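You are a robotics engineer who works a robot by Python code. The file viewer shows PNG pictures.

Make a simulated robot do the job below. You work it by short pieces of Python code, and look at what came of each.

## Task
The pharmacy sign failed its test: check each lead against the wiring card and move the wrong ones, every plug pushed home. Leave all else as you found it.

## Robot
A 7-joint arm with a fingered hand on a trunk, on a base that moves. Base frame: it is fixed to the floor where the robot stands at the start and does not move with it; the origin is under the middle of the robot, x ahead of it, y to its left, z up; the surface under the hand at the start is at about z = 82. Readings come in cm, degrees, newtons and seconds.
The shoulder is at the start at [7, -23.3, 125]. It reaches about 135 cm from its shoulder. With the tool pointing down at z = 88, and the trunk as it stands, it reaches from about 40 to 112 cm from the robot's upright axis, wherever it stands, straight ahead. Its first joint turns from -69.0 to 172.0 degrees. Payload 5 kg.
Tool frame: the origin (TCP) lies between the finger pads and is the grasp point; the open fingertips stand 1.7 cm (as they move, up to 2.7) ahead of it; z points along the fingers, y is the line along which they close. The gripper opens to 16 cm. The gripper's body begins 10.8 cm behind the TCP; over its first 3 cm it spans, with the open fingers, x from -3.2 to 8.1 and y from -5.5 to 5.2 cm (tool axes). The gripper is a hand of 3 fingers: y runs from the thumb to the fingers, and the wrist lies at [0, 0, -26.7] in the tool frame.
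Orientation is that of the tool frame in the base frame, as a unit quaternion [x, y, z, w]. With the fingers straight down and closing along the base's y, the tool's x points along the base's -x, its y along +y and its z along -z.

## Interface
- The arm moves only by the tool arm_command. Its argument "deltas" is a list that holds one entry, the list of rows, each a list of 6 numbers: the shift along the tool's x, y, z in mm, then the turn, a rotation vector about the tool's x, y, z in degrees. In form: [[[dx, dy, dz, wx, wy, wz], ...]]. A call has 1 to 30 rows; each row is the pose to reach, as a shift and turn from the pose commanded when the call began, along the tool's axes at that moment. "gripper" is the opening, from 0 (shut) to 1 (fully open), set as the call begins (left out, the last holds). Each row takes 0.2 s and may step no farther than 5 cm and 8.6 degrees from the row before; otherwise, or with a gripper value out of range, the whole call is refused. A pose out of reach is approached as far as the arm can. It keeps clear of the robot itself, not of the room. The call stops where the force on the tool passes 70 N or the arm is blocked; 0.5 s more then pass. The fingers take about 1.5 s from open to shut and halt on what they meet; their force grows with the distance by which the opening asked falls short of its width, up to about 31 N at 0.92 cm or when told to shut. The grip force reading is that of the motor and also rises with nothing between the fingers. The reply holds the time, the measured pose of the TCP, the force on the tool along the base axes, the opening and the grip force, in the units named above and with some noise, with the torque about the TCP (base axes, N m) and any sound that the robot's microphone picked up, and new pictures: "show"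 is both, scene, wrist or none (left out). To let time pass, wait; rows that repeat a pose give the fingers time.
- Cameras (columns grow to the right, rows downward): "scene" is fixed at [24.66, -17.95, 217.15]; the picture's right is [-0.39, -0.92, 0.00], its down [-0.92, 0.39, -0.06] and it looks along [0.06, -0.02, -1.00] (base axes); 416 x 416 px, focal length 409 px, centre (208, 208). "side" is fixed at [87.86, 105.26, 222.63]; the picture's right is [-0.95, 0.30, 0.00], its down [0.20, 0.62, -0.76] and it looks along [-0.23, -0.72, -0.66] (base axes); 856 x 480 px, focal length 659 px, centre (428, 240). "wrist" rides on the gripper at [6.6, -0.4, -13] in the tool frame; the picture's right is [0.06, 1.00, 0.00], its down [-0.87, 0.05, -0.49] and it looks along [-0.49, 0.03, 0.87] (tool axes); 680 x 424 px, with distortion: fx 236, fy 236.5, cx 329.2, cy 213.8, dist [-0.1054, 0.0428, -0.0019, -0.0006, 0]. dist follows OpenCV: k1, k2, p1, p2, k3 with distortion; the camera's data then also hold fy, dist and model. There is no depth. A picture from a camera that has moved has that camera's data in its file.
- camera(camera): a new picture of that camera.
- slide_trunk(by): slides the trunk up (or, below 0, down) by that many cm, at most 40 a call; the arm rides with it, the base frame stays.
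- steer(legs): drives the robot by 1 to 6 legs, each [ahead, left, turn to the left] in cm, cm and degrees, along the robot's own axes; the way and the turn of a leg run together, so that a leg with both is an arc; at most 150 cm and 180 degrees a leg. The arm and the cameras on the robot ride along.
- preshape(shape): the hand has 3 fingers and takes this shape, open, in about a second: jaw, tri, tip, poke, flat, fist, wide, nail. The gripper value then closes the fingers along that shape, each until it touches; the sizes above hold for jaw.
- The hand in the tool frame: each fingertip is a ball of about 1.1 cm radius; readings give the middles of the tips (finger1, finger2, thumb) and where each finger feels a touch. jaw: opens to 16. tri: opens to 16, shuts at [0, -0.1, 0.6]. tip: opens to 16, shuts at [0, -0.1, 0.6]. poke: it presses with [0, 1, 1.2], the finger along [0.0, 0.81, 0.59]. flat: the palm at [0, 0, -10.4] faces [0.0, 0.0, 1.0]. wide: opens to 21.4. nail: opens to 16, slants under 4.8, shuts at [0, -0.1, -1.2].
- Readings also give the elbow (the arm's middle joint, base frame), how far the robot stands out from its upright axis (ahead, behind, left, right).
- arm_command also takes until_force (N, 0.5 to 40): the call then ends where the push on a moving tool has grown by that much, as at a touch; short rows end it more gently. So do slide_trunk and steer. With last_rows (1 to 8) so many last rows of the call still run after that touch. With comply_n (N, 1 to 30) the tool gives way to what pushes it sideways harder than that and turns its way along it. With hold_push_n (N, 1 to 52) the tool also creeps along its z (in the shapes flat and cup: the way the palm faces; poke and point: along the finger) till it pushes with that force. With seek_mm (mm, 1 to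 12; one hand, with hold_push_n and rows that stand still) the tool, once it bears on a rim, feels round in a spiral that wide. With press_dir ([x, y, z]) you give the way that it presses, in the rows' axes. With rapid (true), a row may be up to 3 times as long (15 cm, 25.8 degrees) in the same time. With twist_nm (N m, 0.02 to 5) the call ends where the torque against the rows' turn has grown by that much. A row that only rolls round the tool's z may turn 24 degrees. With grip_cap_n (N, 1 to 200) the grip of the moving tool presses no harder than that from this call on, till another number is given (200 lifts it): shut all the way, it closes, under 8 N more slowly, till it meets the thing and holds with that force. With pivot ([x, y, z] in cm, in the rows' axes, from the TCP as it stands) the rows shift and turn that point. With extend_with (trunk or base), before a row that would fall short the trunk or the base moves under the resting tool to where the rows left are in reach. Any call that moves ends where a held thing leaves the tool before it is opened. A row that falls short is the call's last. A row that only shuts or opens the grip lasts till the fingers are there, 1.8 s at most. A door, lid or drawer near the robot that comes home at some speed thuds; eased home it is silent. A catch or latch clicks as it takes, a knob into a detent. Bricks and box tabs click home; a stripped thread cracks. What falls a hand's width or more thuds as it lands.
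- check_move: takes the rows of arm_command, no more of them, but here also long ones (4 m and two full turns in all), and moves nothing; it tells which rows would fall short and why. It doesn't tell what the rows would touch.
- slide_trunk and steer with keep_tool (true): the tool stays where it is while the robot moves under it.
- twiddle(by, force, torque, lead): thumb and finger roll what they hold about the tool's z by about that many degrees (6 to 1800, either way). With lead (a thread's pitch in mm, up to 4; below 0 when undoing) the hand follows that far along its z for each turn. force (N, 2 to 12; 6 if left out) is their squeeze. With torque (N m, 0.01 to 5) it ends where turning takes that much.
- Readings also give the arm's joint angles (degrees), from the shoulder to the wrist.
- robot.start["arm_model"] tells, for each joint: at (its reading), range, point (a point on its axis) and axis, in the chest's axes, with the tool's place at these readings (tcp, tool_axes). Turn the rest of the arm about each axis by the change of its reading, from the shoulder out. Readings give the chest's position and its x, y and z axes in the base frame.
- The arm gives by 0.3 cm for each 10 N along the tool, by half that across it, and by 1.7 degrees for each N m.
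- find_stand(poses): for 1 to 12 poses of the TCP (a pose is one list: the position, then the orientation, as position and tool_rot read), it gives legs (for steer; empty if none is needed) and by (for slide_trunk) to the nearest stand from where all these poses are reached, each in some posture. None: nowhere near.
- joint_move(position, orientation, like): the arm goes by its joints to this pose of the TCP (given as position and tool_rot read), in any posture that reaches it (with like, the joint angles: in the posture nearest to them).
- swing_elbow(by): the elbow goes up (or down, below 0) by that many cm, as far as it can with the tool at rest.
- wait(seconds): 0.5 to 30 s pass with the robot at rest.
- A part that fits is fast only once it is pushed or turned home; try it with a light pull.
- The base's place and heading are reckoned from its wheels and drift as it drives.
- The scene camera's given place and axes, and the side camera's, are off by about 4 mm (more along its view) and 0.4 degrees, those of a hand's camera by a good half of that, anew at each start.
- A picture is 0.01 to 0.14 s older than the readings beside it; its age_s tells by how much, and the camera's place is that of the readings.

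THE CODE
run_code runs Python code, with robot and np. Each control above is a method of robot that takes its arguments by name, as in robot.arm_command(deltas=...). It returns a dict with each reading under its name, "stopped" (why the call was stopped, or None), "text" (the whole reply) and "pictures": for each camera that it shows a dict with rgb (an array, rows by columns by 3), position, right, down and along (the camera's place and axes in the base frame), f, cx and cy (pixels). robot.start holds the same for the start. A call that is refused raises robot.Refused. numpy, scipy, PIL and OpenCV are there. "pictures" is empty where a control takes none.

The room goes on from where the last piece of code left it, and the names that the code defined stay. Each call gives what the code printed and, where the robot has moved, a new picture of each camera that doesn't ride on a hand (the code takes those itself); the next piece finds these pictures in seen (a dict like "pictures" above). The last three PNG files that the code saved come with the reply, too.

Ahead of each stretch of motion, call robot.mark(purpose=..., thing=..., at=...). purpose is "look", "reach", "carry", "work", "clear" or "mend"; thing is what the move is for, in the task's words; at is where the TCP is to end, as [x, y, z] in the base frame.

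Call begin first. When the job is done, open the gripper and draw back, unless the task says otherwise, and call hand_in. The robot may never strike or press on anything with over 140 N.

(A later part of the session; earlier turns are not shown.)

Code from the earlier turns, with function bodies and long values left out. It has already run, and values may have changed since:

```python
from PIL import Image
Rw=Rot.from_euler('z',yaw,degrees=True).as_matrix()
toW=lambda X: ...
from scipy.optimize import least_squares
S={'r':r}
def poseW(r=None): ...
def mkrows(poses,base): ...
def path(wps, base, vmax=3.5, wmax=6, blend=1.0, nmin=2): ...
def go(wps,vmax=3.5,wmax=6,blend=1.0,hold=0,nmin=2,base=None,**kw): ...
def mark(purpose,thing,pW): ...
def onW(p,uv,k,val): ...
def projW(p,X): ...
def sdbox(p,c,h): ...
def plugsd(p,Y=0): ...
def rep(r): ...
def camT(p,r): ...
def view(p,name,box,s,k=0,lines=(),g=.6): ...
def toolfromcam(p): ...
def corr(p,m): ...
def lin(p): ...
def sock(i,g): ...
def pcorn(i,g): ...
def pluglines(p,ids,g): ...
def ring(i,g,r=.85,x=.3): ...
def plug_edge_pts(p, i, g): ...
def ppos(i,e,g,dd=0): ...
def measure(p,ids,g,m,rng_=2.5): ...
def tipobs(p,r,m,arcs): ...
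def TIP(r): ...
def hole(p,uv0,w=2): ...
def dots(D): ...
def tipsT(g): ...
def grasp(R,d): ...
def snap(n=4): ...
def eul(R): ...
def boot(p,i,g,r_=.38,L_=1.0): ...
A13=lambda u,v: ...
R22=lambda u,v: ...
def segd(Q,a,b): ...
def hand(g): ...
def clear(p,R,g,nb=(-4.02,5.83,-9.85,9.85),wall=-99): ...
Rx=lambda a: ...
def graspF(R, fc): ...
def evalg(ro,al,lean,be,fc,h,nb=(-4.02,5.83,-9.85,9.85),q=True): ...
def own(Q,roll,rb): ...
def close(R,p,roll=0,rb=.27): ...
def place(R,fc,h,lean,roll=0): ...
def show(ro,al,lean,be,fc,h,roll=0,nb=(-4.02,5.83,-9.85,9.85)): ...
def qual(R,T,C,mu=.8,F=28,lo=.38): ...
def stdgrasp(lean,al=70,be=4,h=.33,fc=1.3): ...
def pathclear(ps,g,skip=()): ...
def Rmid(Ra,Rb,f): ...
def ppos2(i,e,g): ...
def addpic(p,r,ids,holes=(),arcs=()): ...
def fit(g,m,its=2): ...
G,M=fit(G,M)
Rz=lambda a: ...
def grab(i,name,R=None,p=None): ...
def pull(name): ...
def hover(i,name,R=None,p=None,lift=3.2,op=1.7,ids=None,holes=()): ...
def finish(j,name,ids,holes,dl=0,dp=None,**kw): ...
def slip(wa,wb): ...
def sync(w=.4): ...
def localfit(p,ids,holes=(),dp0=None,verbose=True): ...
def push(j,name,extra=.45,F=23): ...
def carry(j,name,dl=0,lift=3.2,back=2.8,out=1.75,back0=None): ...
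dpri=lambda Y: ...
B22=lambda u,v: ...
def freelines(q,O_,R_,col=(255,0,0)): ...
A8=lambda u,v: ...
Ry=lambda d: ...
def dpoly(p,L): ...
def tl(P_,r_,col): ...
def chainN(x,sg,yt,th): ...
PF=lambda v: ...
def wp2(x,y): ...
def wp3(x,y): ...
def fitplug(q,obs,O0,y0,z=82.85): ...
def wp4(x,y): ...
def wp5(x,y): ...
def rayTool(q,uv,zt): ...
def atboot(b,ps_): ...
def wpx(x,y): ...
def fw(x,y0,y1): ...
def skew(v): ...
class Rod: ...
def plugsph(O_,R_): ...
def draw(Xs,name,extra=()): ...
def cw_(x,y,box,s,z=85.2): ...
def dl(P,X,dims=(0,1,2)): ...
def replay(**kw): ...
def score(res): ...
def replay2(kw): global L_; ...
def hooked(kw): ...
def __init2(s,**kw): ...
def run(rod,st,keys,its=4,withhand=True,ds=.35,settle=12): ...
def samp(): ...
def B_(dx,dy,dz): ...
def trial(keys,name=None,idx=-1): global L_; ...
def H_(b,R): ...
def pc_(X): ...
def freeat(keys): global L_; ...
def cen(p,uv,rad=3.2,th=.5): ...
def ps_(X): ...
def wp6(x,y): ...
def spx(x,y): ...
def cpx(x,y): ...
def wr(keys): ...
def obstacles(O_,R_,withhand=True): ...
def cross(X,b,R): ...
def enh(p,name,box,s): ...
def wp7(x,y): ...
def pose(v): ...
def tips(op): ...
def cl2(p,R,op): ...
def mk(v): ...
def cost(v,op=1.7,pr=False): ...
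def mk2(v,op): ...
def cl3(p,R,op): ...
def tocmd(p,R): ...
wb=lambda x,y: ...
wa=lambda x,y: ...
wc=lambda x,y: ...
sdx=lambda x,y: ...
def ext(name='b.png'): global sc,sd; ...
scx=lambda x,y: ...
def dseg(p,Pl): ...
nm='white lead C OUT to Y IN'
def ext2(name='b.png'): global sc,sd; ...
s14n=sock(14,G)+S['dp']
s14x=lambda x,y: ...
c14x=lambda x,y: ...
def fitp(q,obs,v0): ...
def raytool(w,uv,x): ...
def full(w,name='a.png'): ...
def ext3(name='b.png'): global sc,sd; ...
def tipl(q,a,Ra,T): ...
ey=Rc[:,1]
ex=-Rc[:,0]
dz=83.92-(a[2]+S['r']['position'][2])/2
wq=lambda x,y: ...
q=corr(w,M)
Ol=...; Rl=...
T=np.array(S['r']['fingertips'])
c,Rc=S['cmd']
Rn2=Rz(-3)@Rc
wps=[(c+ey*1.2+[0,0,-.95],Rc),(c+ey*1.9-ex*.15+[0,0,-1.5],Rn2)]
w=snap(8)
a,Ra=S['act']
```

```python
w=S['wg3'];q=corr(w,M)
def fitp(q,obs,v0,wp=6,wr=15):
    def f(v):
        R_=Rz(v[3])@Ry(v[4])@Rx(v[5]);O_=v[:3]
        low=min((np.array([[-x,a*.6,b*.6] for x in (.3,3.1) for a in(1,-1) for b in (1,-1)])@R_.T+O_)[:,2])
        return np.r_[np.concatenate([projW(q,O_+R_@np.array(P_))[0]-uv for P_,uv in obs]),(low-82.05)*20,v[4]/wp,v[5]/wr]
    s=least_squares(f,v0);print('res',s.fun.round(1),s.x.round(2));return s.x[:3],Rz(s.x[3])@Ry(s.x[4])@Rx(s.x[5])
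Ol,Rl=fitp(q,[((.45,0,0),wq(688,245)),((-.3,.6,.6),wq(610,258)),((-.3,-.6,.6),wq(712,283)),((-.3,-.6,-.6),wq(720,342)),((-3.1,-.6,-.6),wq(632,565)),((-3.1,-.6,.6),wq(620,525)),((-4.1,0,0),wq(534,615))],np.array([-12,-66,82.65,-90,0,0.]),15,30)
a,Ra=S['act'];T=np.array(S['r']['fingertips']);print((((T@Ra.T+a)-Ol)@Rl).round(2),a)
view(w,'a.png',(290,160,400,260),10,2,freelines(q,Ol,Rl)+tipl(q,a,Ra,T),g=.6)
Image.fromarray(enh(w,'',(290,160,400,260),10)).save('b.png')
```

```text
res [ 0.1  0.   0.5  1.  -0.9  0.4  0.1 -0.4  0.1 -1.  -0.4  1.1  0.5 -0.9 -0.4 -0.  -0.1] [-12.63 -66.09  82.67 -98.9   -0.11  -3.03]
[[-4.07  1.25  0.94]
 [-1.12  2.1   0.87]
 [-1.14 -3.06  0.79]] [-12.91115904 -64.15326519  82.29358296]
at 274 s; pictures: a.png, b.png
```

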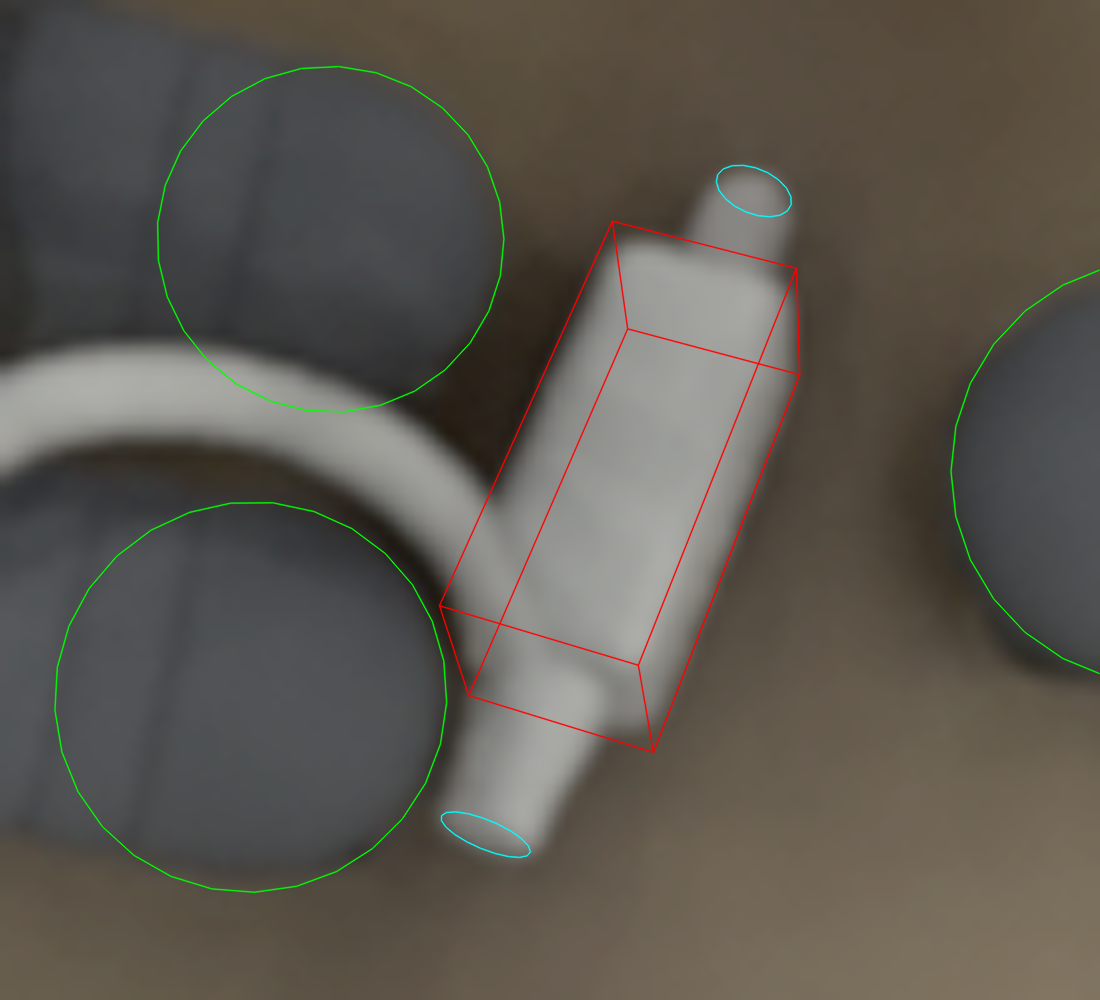

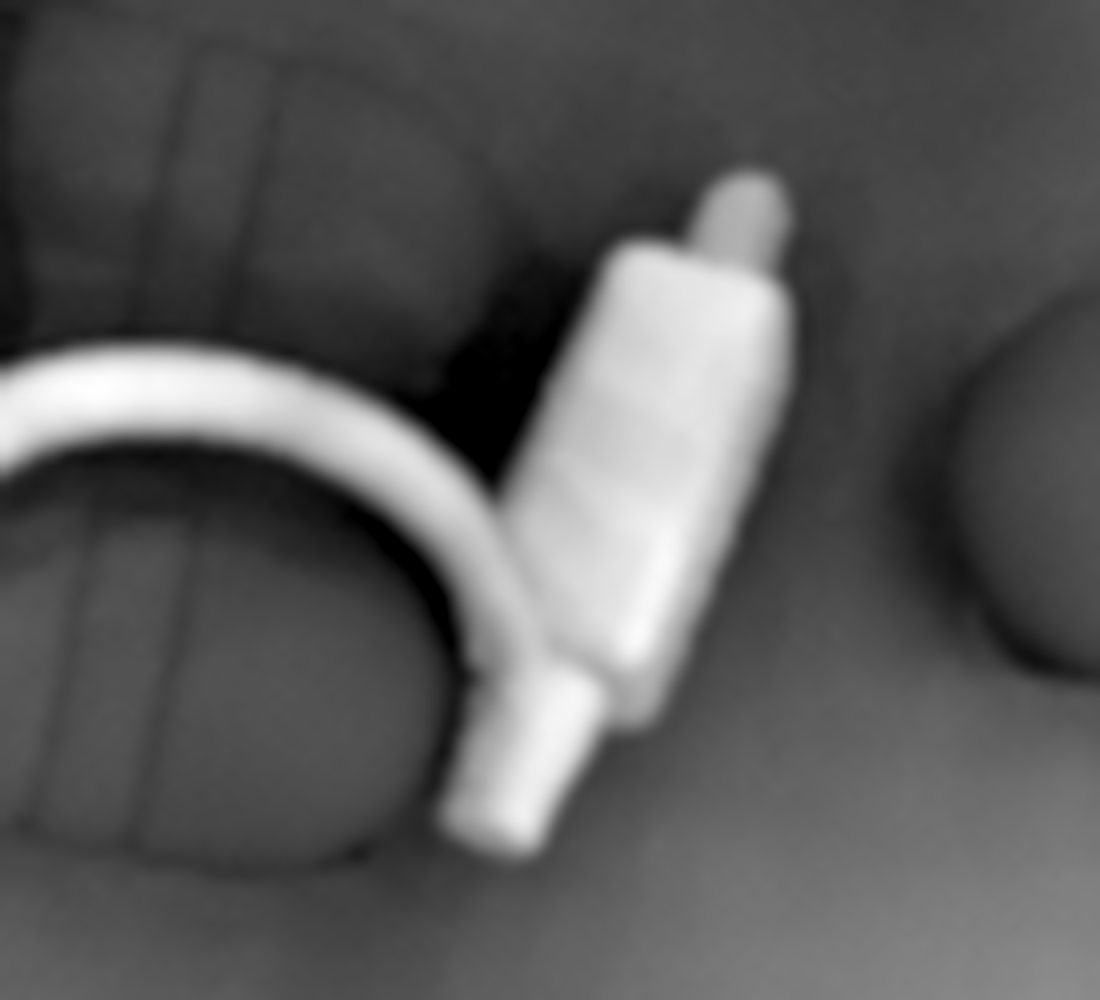

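```python
c,Rc=S['cmd'];ex=-Rc[:,0];ey=Rc[:,1]
wps=[(c-ex*.3+ey*.1+[0,0,-.12],Rc),(c-ex*.3+ey*.1+[0,0,-.75],Rc)]
mark('reach',nm,c-ex*.3+[0,0,-.45])
r=go(wps,.22,4,.1,until_force=3)
w=snap(6);a,Ra=S['act'];S['wg4']=w;T=np.array(S['r']['fingertips']);print((((T@Ra.T+a)-Ol)@Rl).round(2),a)
view(w,'a.png',(290,160,400,260),10,2,freelines(corr(w,M),Ol,Rl),g=.6)
```

```text
t 275.2 stop stopped in row 6: the force on the tool changed by as much as was asked; the commanded pose now lies on the row's line, as far along as the tool got p [-12.78 -63.71  81.91] al/be/ro [ 89.8  29.3 -67.8] F [0.3 0.8 0.6] M [ 0.02 -0.01  0.03] open 2.68 grip 0.0 elb [-53. -58. 134.] q [67, 40, -88, 63, -70, -10, 74] tips [[1.59, 2.41, -1.24], [-1.46, 2.41, -1.18], [-0.03, -2.54, -1.33]]
   > touch: [-, [-1.59, 1.67, -0.12], -]
   > stopped in row 6: the force on the tool changed by as much as was asked; the commanded pose now lies on the row's line, as far along as the tool got
[[-4.58  1.11  0.49]
 [-1.65  1.95  0.47]
 [-1.65 -3.2   0.34]] [-12.99201125 -63.62208196  81.8468884 ]
at 275 s; pictures: scene, side, a.png
```

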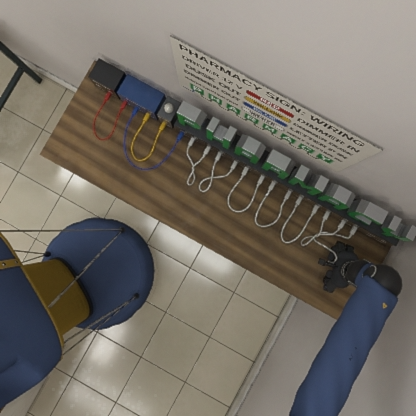

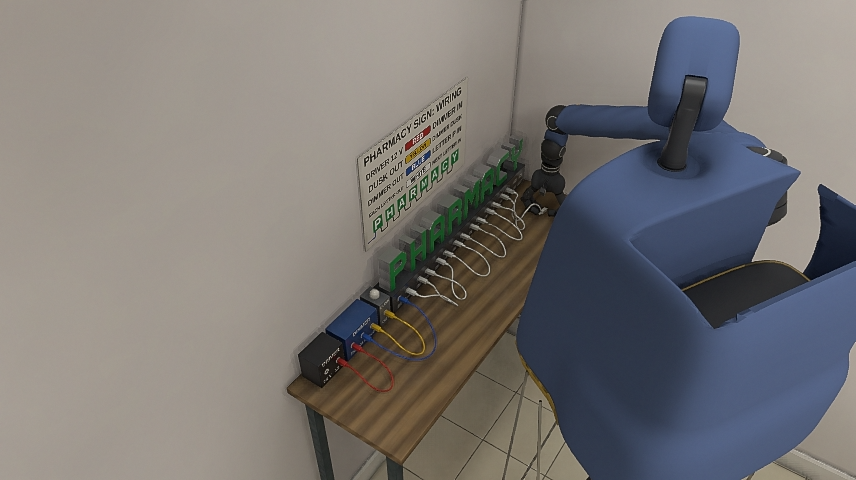

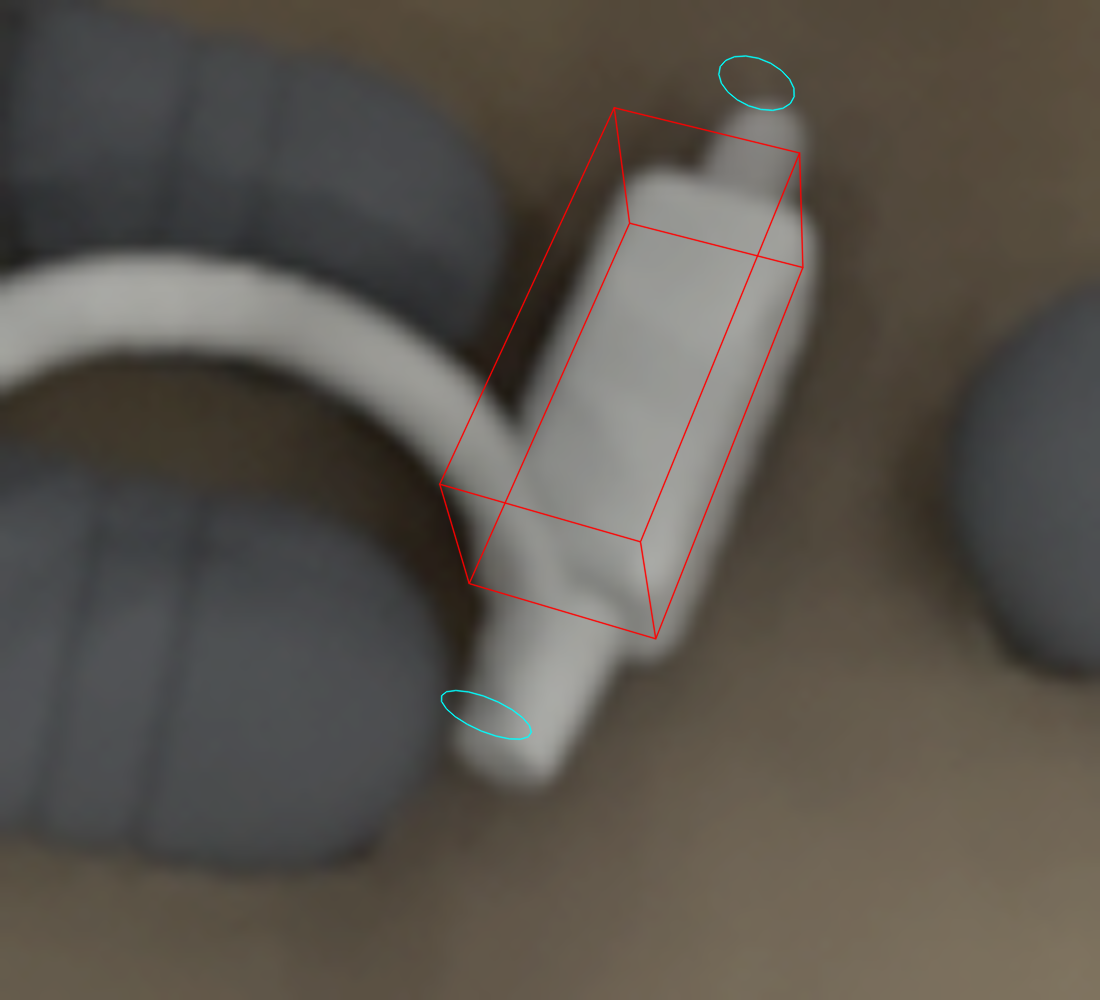

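```python
mark('work',nm,S['act'][0])
r=rep(robot.arm_command(deltas=[[[0]*6]*3],gripper=0,grip_cap_n=5,hold_push_n=3));S['cmd']=None
w=snap(8);a,Ra=S['act'];S['wg5']=w;print(a)
view(w,'a.png',(290,160,400,260),10,2,[],g=.6)
```

```text
t 277.2 stop None p [-12.88 -63.63  81.89] al/be/ro [ 89.8  29.3 -67.8] F [0.8 0.4 2.7] M [-0.01 -0.04 -0.01] open 0.54 grip 4.6 elb [-53. -58. 134.] q [67, 40, -88, 63, -70, -10, 74] tips [[1.54, 1.23, -1.17], [-1.48, 1.24, -1.07], [-0.06, -1.68, -1.3]]
   > mean force: [0.05, -0.92, 3.4]
   > touch: [[1.5, 0.51, -0.78], [-1.33, 0.47, -0.86], [-0.09, -0.79, -1.19]]
[-12.96865913 -63.57316923  81.84899326]
at 277 s; pictures: scene, side, a.png
```

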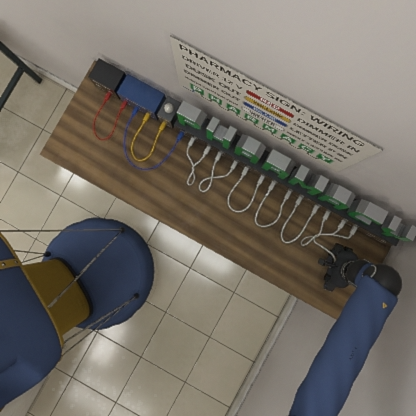

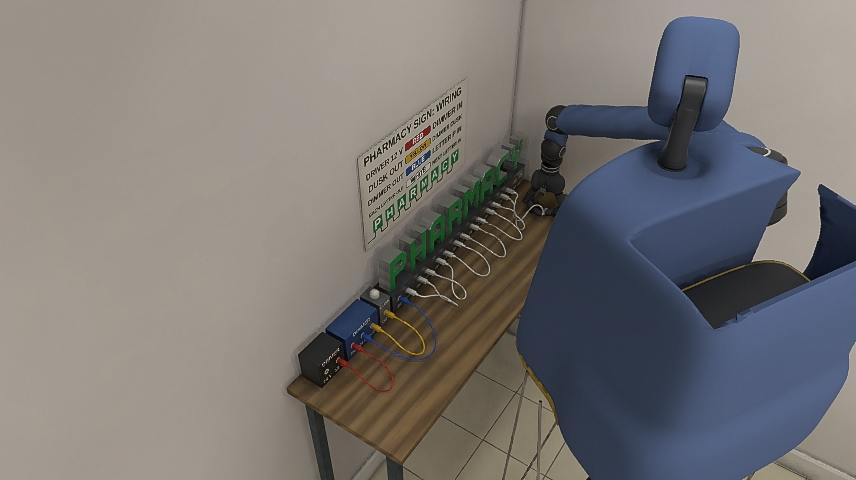

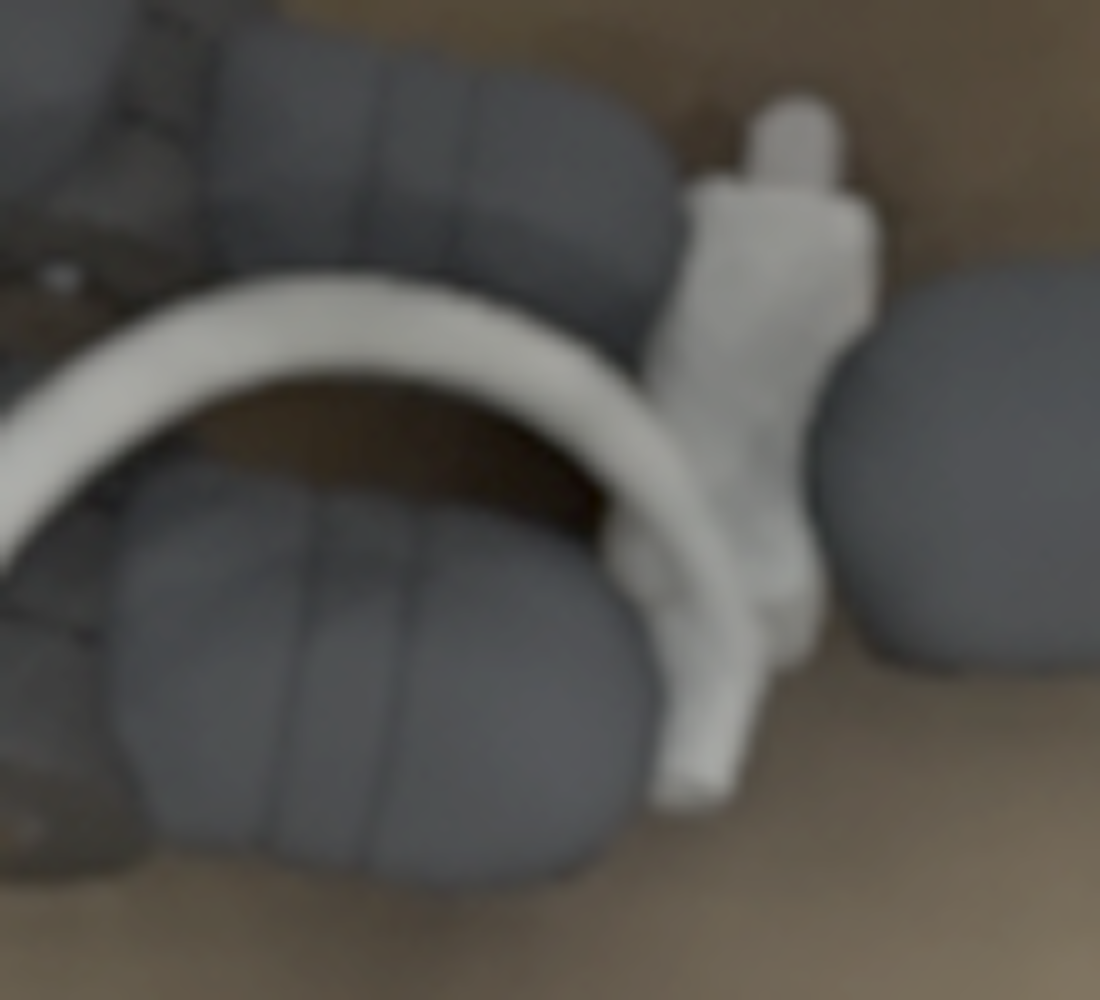

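```python
r=rep(robot.arm_command(deltas=[[[0]*6]*2],gripper=0,grip_cap_n=18,hold_push_n=3));S['cmd']=None
w=snap(8);a,Ra=S['act'];S['wg6']=w;print(a)
view(w,'a.png',(290,160,400,260),10,2,[],g=.6)
```

```text
t 277.8 stop None p [-12.86 -63.67  81.86] al/be/ro [ 89.8  29.4 -67.8] F [-0.2  0.8  2. ] M [-0.01 -0.    0.02] open 0.49 grip 18.1 elb [-53. -58. 134.] q [67, 40, -88, 63, -70, -10, 74] tips [[1.58, 1.14, -1.27], [-1.49, 1.18, -1.21], [0.0, -1.63, -1.34]]
   > mean force: [0.11, -0.15, 1.79]
   > touch: [[1.47, 0.33, -0.88], [-1.5, 0.51, -1.09], [-0.28, -0.7, -1.13]]
[-12.94878786 -63.60431508  81.8077163 ]
at 278 s; pictures: scene, side, a.png
```

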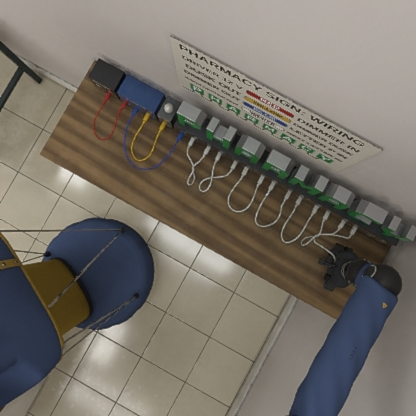

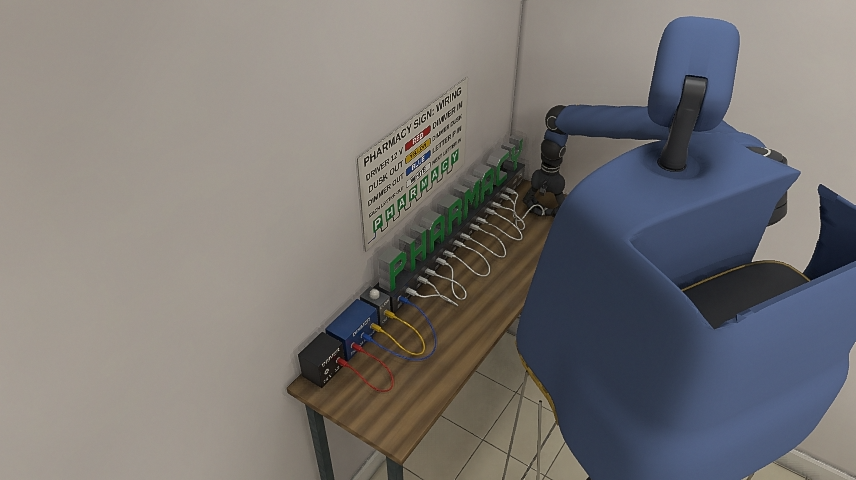

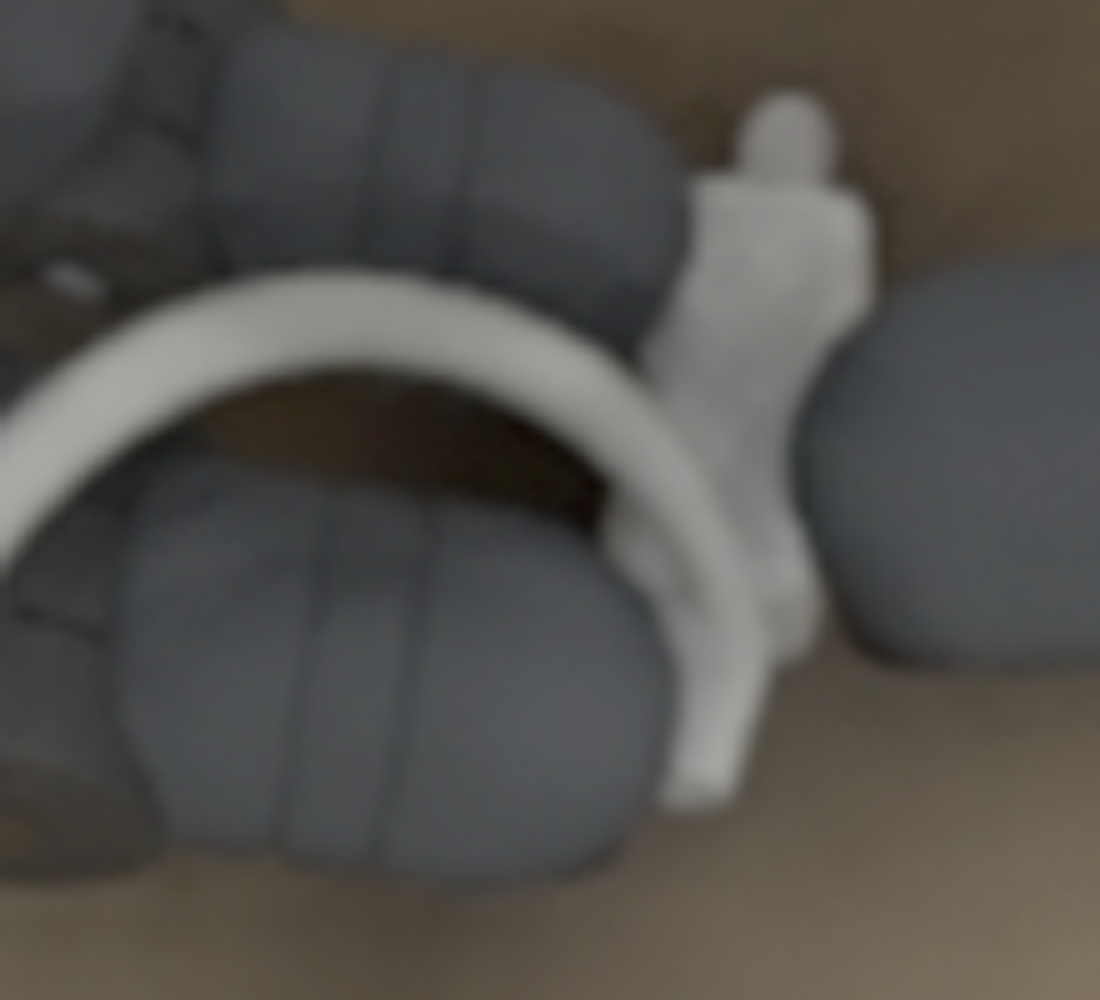

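```python
w10x=lambda x,y:np.array([400-(x+.5)/10-.5,260-(y+.5)/10-.5])
w=S['wg6'];q=corr(w,M);a,Ra=S['act']
Ol,Rl=fitp(q,[((.45,0,0),w10x(788,132)),((-.3,.6,.6),w10x(672,160)),((-.3,-.6,.6),w10x(876,186)),((-3.1,-.6,-.6),w10x(812,680)),((-3.1,.6,.6),w10x(590,560)),((-4.1,0,0),w10x(692,780))],np.array([-12,-66,82.65,-90,0,0.]),4,10)
T=np.array(S['r']['fingertips']);print((((T@Ra.T+a)-Ol)@Rl).round(2))
relN=(a-Ol)@Rl;RrN=Rl.T@Ra;print(relN.round(2),RrN.round(3))
view(w,'a.png',(290,160,400,260),10,2,freelines(q,Ol,Rl),g=.6)
P_,R_=poseW();S['cmd']=((a+P_)/2,Ra.copy());c,Rc=S['cmd']
mark('carry',nm,c+[0,0,2.4])
ps=[(c+[0,0,z],Rc) for z in (.4,1.1,1.8,2.2)]
r=rep(robot.arm_command(deltas=[np.round(mkrows(ps,S['cmd']),3).tolist()]));S['cmd']=None if r['stopped'] else ps[-1]
w=snap(8);sync();S['wg7']=w;a,Ra=S['act']
def inhand():
    a,Ra=S['act'];Rp=Ra@RrN.T;return a-Rp@relN,Rp
view(w,'c.png',(290,160,400,260),10,2,freelines(corr(w,M),*inhand()),g=.6)
```

```text
res [ 0.1 -0.2 -0.3  0.3  0.4  0.9 -0.1 -0.3 -0.9  0.1  0.8 -0.6 -0.2  0.4 -0.1] [-12.96 -65.84  82.64 -87.7    1.77  -1.19]
[[-3.92  1.1   0.34]
 [-0.86  1.4   0.38]
 [-2.11 -1.53  0.4 ]]
[-2.21  0.12 -0.9 ] [[-0.996 -0.085  0.03 ]
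 [-0.084  0.996  0.023]
 [-0.032  0.02  -0.999]]
t 279.1 stop None p [-12.93 -63.64  83.99] al/be/ro [ 89.8  29.3 -67.8] F [-0.7  0.6  1. ] M [-0.02  0.02 -0.01] open 0.43 grip 18.1 elb [-53. -58. 135.] q [68, 41, -88, 65, -71, -10, 76] tips [[1.58, 1.14, -1.27], [-1.49, 1.18, -1.21], [0.0, -1.63, -1.34]]
   > touch: [[1.52, 0.33, -0.83], [-1.44, 0.48, -1.23], [-0.14, -0.64, -1.09]]
   act-cmd [-0.14 -0.13 -0.05] [-0.  0. -0.]
at 279 s; pictures: scene, side, a.png, c.png
```

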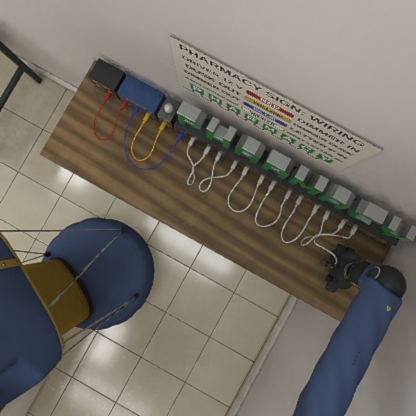

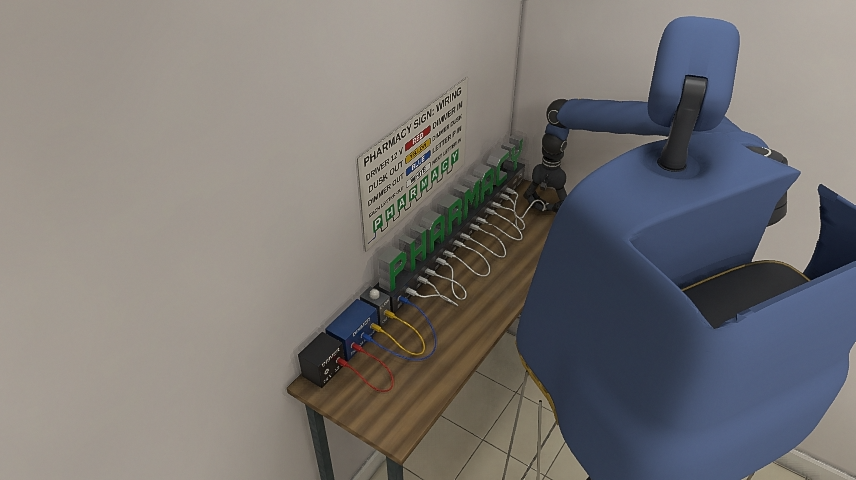

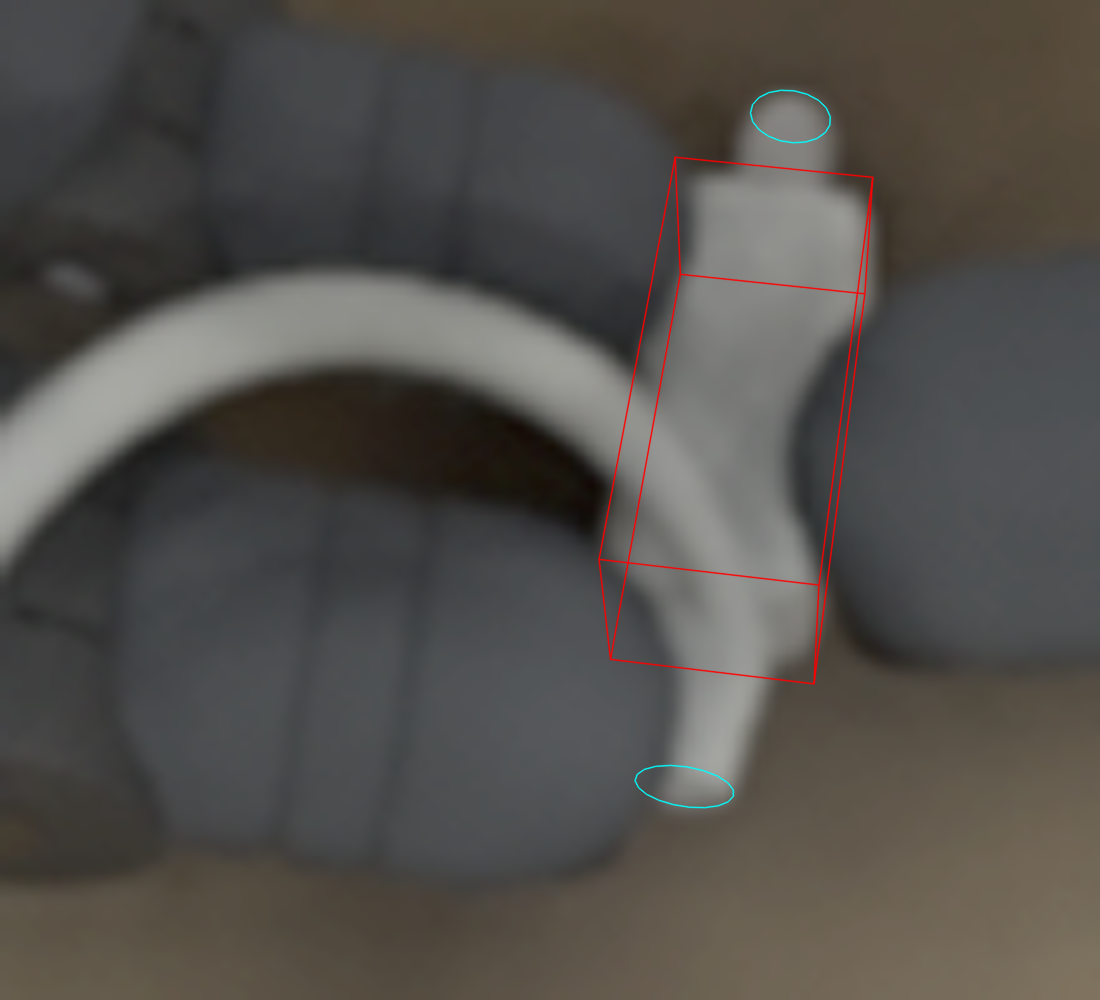

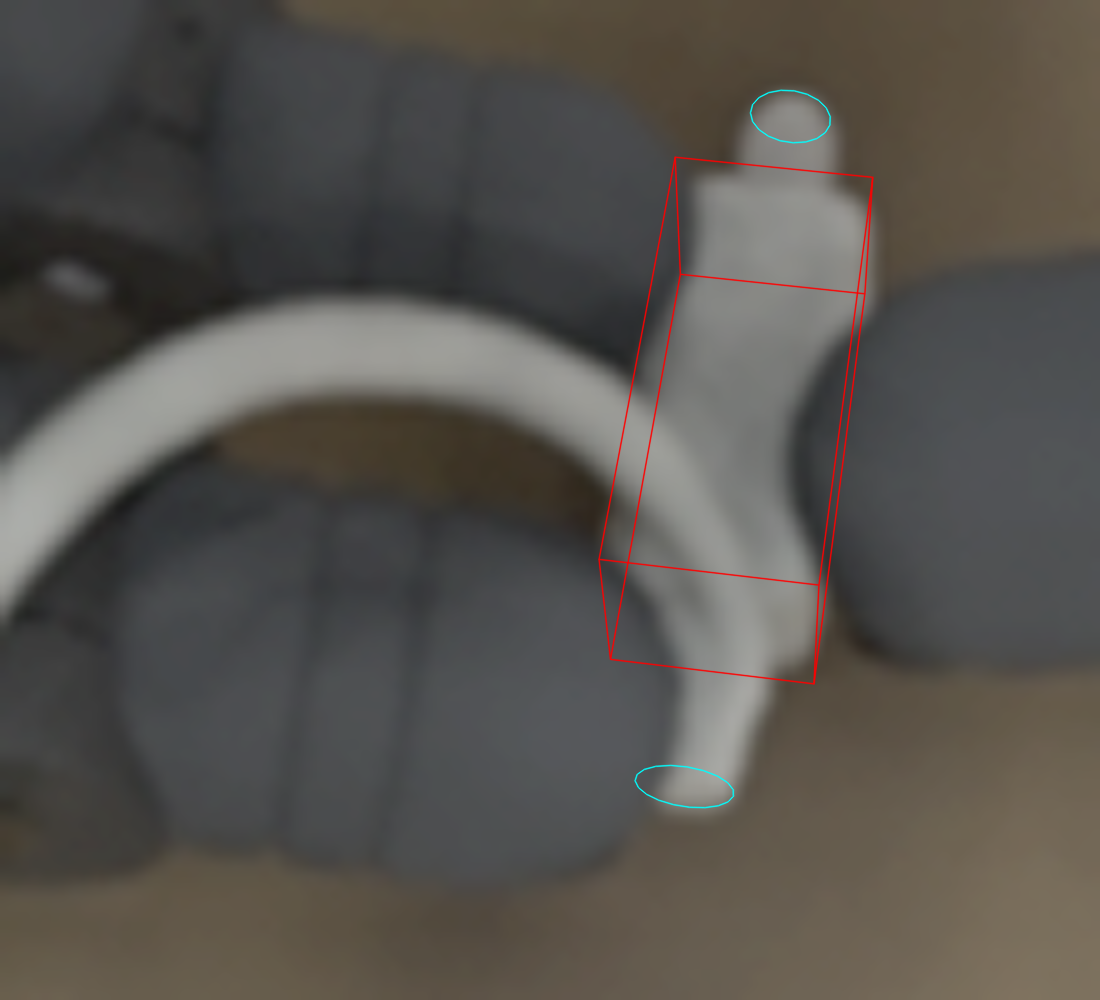

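```python
w=S['wg7'];view(w,'a.png',(80,150,600,290),2.6,2,[],g=.6)
w=S['wg3']
for n_,u,x in (('f1 dip',(512,487),2.55),('f1 pip',(330,412),2.75),('th dip',(888,455),1.2),('th pip',(1052,390),1.4)):
    print(n_,raytool(w,wc(u[0]/2,u[1]/2),x).round(2))
def handN(y1=1.16,yt=1.63):
    cs=[chainN(1.5,1,y1,0),chainN(-1.5,1,y1,0),chainN(0,-1,yt,1)]
    body=[[x,y,z] for x in(-2,2) for y in(-4.2,4.2) for z in(-12.3,-15.2)]
    return np.r_[cs[0][0],cs[1][0],cs[2][0],body,[[6.6,-.4,-13],[0,0,-19],[0,0,-26.7]]],np.r_[cs[0][1],cs[1][1],cs[2][1],[1.5]*8,[2.2,4.2,5.5]]
def clN(p,R,**k):
    Pn,rad=handN(**k);Q=Pn@R.T+p-s14n
    face=np.minimum(sdbox(Q,np.array([4,0,-.7]),np.array([4,99,3.7])),sdbox(Q,np.array([4,0,8]),np.array([2.8,99,7])))
    nb=(5.83,9.85)
    return np.array([(Q[:,2]+4.4-rad).min(),(face-rad).min(),min((plugsd(Q,y)-rad).min() for y in nb),min((segd(Q,np.array([-3,y,0]),np.array([-4.5,y,0]))-.35-rad).min() for y in nb),(Q[:72,1]-rad[:72]).min()+s14n[1]+78.5,(Q[:,1]-rad).min()+s14n[1]+78.5])
# plug level on the table when gripped
RrN=Rz(87.7)@S['wg6R'] if 'wg6R' in S else None
P6,R6=toolfromcam(S['wg6']);a6,Ra6=toW(P6),Rw.T@R6
Rl0=Rz(-87.7);Ol0=onW(corr(S['wg6'],M),projW(corr(S['wg6'],M),Ol+Rl@[-1.5,0,0])[0],2,a6[2]+.74)+Rl0@[1.5,0,0]
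relN=(a6-Ol0)@Rl0;RrN=Rl0.T@Ra6;print(relN.round(2),(T@RrN.T+relN).round(2))
def handat(O_,Rp): return O_+Rp@relN,Rp@RrN
for ya,pi_,ro in ((0,0,0),(0,0,3),(4,0,3),(4,-3,3),(6,-3,3)):
    Rp=Rz(ya)@Ry(pi_)@Rx(ro);O_=s14n+[.45,0,0]-Rp@[.45,0,0];print(ya,pi_,ro,clN(*handat(O_,Rp)).round(2))
RpF=Rz(4)@Ry(-2)@Rx(3);OF=s14n+[.45,0,0]-RpF@[.45,0,0]
c,Rc=S['cmd']
wps=[(c+[.6,-.6,2.2],Rz(6)@Rc),handat(OF+[-7.5,.4,1.2],Rz(-42)),handat(OF+[-3.6,0,.7],RpF),handat(OF+[-1.9,0,0],RpF)]
ps=path(wps,S['cmd'],1.8,7,2.)
for p,R in ps: print(p.round(1),round(np.degrees(np.arctan2(-R[1,0],-R[0,0]))),clN(p,R).round(2))
rows=np.round(mkrows(ps,S['cmd']),3).tolist();print(robot.check_move(deltas=[rows+np.round(mkrows([handat(OF+[.5,0,0],RpF)],S['cmd']),3).tolist()])['text'])
```

```text
f1 dip [ 2.55  4.71 -1.77]
f1 pip [ 2.75  6.86 -5.69]
th dip [ 1.2  -4.9  -1.98]
th pip [ 1.4  -6.91 -5.57]
[-2.32  0.09 -0.74] [[-3.99  1.09  0.53]
 [-0.94  1.39  0.47]
 [-2.18 -1.53  0.6 ]]
0 0 0 [ 3.68 -0.34  0.32  0.99  1.39  1.39]
0 0 3 [ 3.6  -0.34  0.55  1.21  1.16  1.16]
4 0 3 [ 3.6  -0.67  0.63  1.45  1.03  1.03]
4 -3 3 [ 3.46 -0.06  0.57  1.3   1.01  1.01]
6 -3 3 [ 3.46 -0.22  0.62  1.42  0.95  0.95]
[-12.8 -63.9  84.8] -81 [ 2.69  6.34  4.13  3.2  12.03  9.08]
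[-12.5 -64.2  85.6] -78 [ 3.56  6.15  4.4   3.62 11.43  8.81]
[-11.9 -64.5  86.2] -74 [ 4.1   5.8   4.44  3.63 10.6   8.46]
[-11.3 -64.9  86.4] -69 [4.28 5.34 4.18 3.34 9.72 8.1 ]
[-10.7 -65.2  86.5] -63 [4.38 4.87 3.82 2.99 8.77 7.72]
[-10.  -65.6  86.6] -58 [4.48 4.44 3.45 2.63 7.78 7.31]
[ -9.2 -66.1  86.7] -51 [4.6  4.06 3.08 2.3  6.78 6.71]
[ -8.4 -66.5  86.8] -45 [4.71 3.75 2.71 2.04 5.78 5.78]
[ -7.7 -67.   86.9] -39 [4.8  3.55 2.39 1.84 4.85 4.85]
[ -7.1 -67.3  86.9] -32 [4.78 3.53 2.18 1.7  4.04 4.04]
[ -6.6 -67.6  86.8] -26 [4.69 3.63 2.01 1.59 3.35 3.35]
[ -6.2 -67.9  86.7] -19 [4.6  3.71 1.89 1.52 2.75 2.75]
[ -5.8 -68.2  86.6] -13 [4.51 3.8  1.81 1.47 2.25 2.25]
[ -5.3 -68.4  86.6] -8 [4.43 3.88 1.76 1.46 1.83 1.83]
[ -5.  -68.6  86.5] -2 [4.36 3.94 1.74 1.47 1.51 1.51]
[ -4.6 -68.9  86.4] 3 [4.29 3.88 1.74 1.5  1.26 1.26]
[ -4.1 -69.1  86.3] 7 [4.14 3.4  1.59 1.47 1.08 1.08]
[ -3.2 -69.1  86. ] 9 [3.81 2.39 1.04 1.28 1.02 1.02]
[ -2.5 -69.1  85.7] 9 [3.5  1.64 0.62 1.08 1.02 1.02]
every row is in reach
fingertips at the last pose, as now bent (base frame): [[1.5, -62.7, 86.8], [3.7, -64.7, 86.9], [0.7, -65.7, 86.8]]
at 279 s; pictures: scene, side, a.png
```

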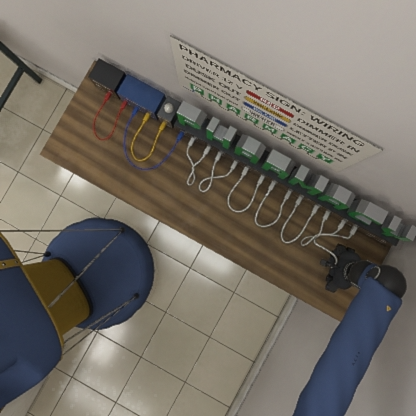

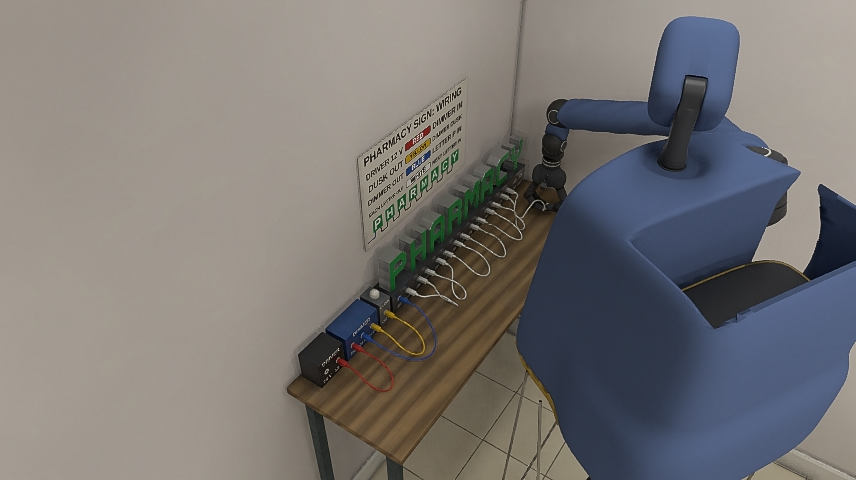

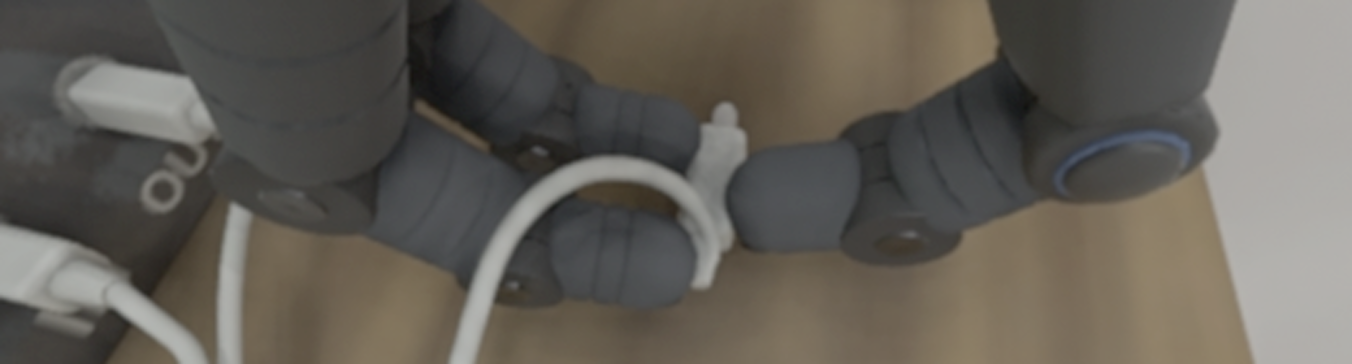

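```python
for ya,pi_,ro in ((0,-4,3),(2,-4,3),(3,-4.5,3),(3,-6,3)):
    Rp=Rz(ya)@Ry(pi_)@Rx(ro);O_=s14n+[.45,0,0]-Rp@[.45,0,0];p,R=handat(O_,Rp);Pn,rad=handN();Q=Pn@R.T+p-s14n
    f1_=sdbox(Q,np.array([4,0,-.7]),np.array([4,99,3.7]))-rad;f2_=sdbox(Q,np.array([4,0,8]),np.array([2.8,99,7]))-rad
    print(ya,pi_,ro,'face',f1_.min().round(2),f1_.argmin(),'letters',f2_.min().round(2),f2_.argmin(),clN(p,R).round(2))
RpF=Rz(2.5)@Ry(-4.5)@Rx(2.5);OF=s14n+[.45,0,0]-RpF@[.45,0,0]
c,Rc=S['cmd']
wps=[(c+[.6,-.6,2.2],Rz(6)@Rc),handat(OF+[-7.5,.4,1.2],Rz(-42)),handat(OF+[-3.6,0,.6],RpF),handat(OF+[-1.9,0,0],RpF)]
ps=path(wps,S['cmd'],1.8,7,2.);print(np.min([clN(p,R) for p,R in ps],0).round(2),len(ps))
mark('carry',nm,ps[-1][0])
r=rep(robot.arm_command(deltas=[np.round(mkrows(ps,S['cmd']),3).tolist()]));S['cmd']=None if r['stopped'] else ps[-1]
w=snap(8);sync();S['wg8']=w;g=G.copy();g[:3]+=S['dp'];Op,Rp=inhand();print('plug-socket',(Op-OF).round(2))
view(w,'c.png',(290,170,400,280),9,2,freelines(corr(w,M),Op,Rp)+[(projW(corr(w,M),ring(14,g)),(255,0,0))],g=.6)
full(w)
```

```text
0 -4 3 face -0.09 24 letters 0.45 72 [ 3.41 -0.09  0.46  0.98  1.16  1.16]
2 -4 3 face -0.04 24 letters 0.29 72 [ 3.41 -0.04  0.5   1.12  1.08  1.08]
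3 -4.5 3 face -0.02 24 letters 0.31 72 [ 3.39 -0.02  0.51  1.16  1.04  1.04]
3 -6 3 face -0.0 24 letters 0.61 72 [ 3.32 -0.    0.48  1.09  1.04  1.04]
[2.68 1.87 0.49 0.96 1.1  1.1 ] 19
t 283.4 stop None p [ -2.38 -69.11  85.41] al/be/ro [  84.9   34.4 -152.5] F [ 0.4  0.5 -0.3] M [0.01 0.03 0.  ] open 0.42 grip 17.9 elb [-41. -53. 138.] q [77, 29, -106, 41, -62, 12, -20] tips [[1.58, 1.14, -1.27], [-1.49, 1.18, -1.21], [0.0, -1.63, -1.34]]
   > touch: [[1.51, 0.31, -0.81], [-1.38, 0.4, -1.14], [-0.2, -0.64, -1.04]]
   act-cmd [ 0.08 -0.08 -0.04] [ 0.   0.1 -0.5]
plug-socket [-1.82 -0.1  -0.04]
at 283 s; pictures: scene, side, c.png, a.png
```

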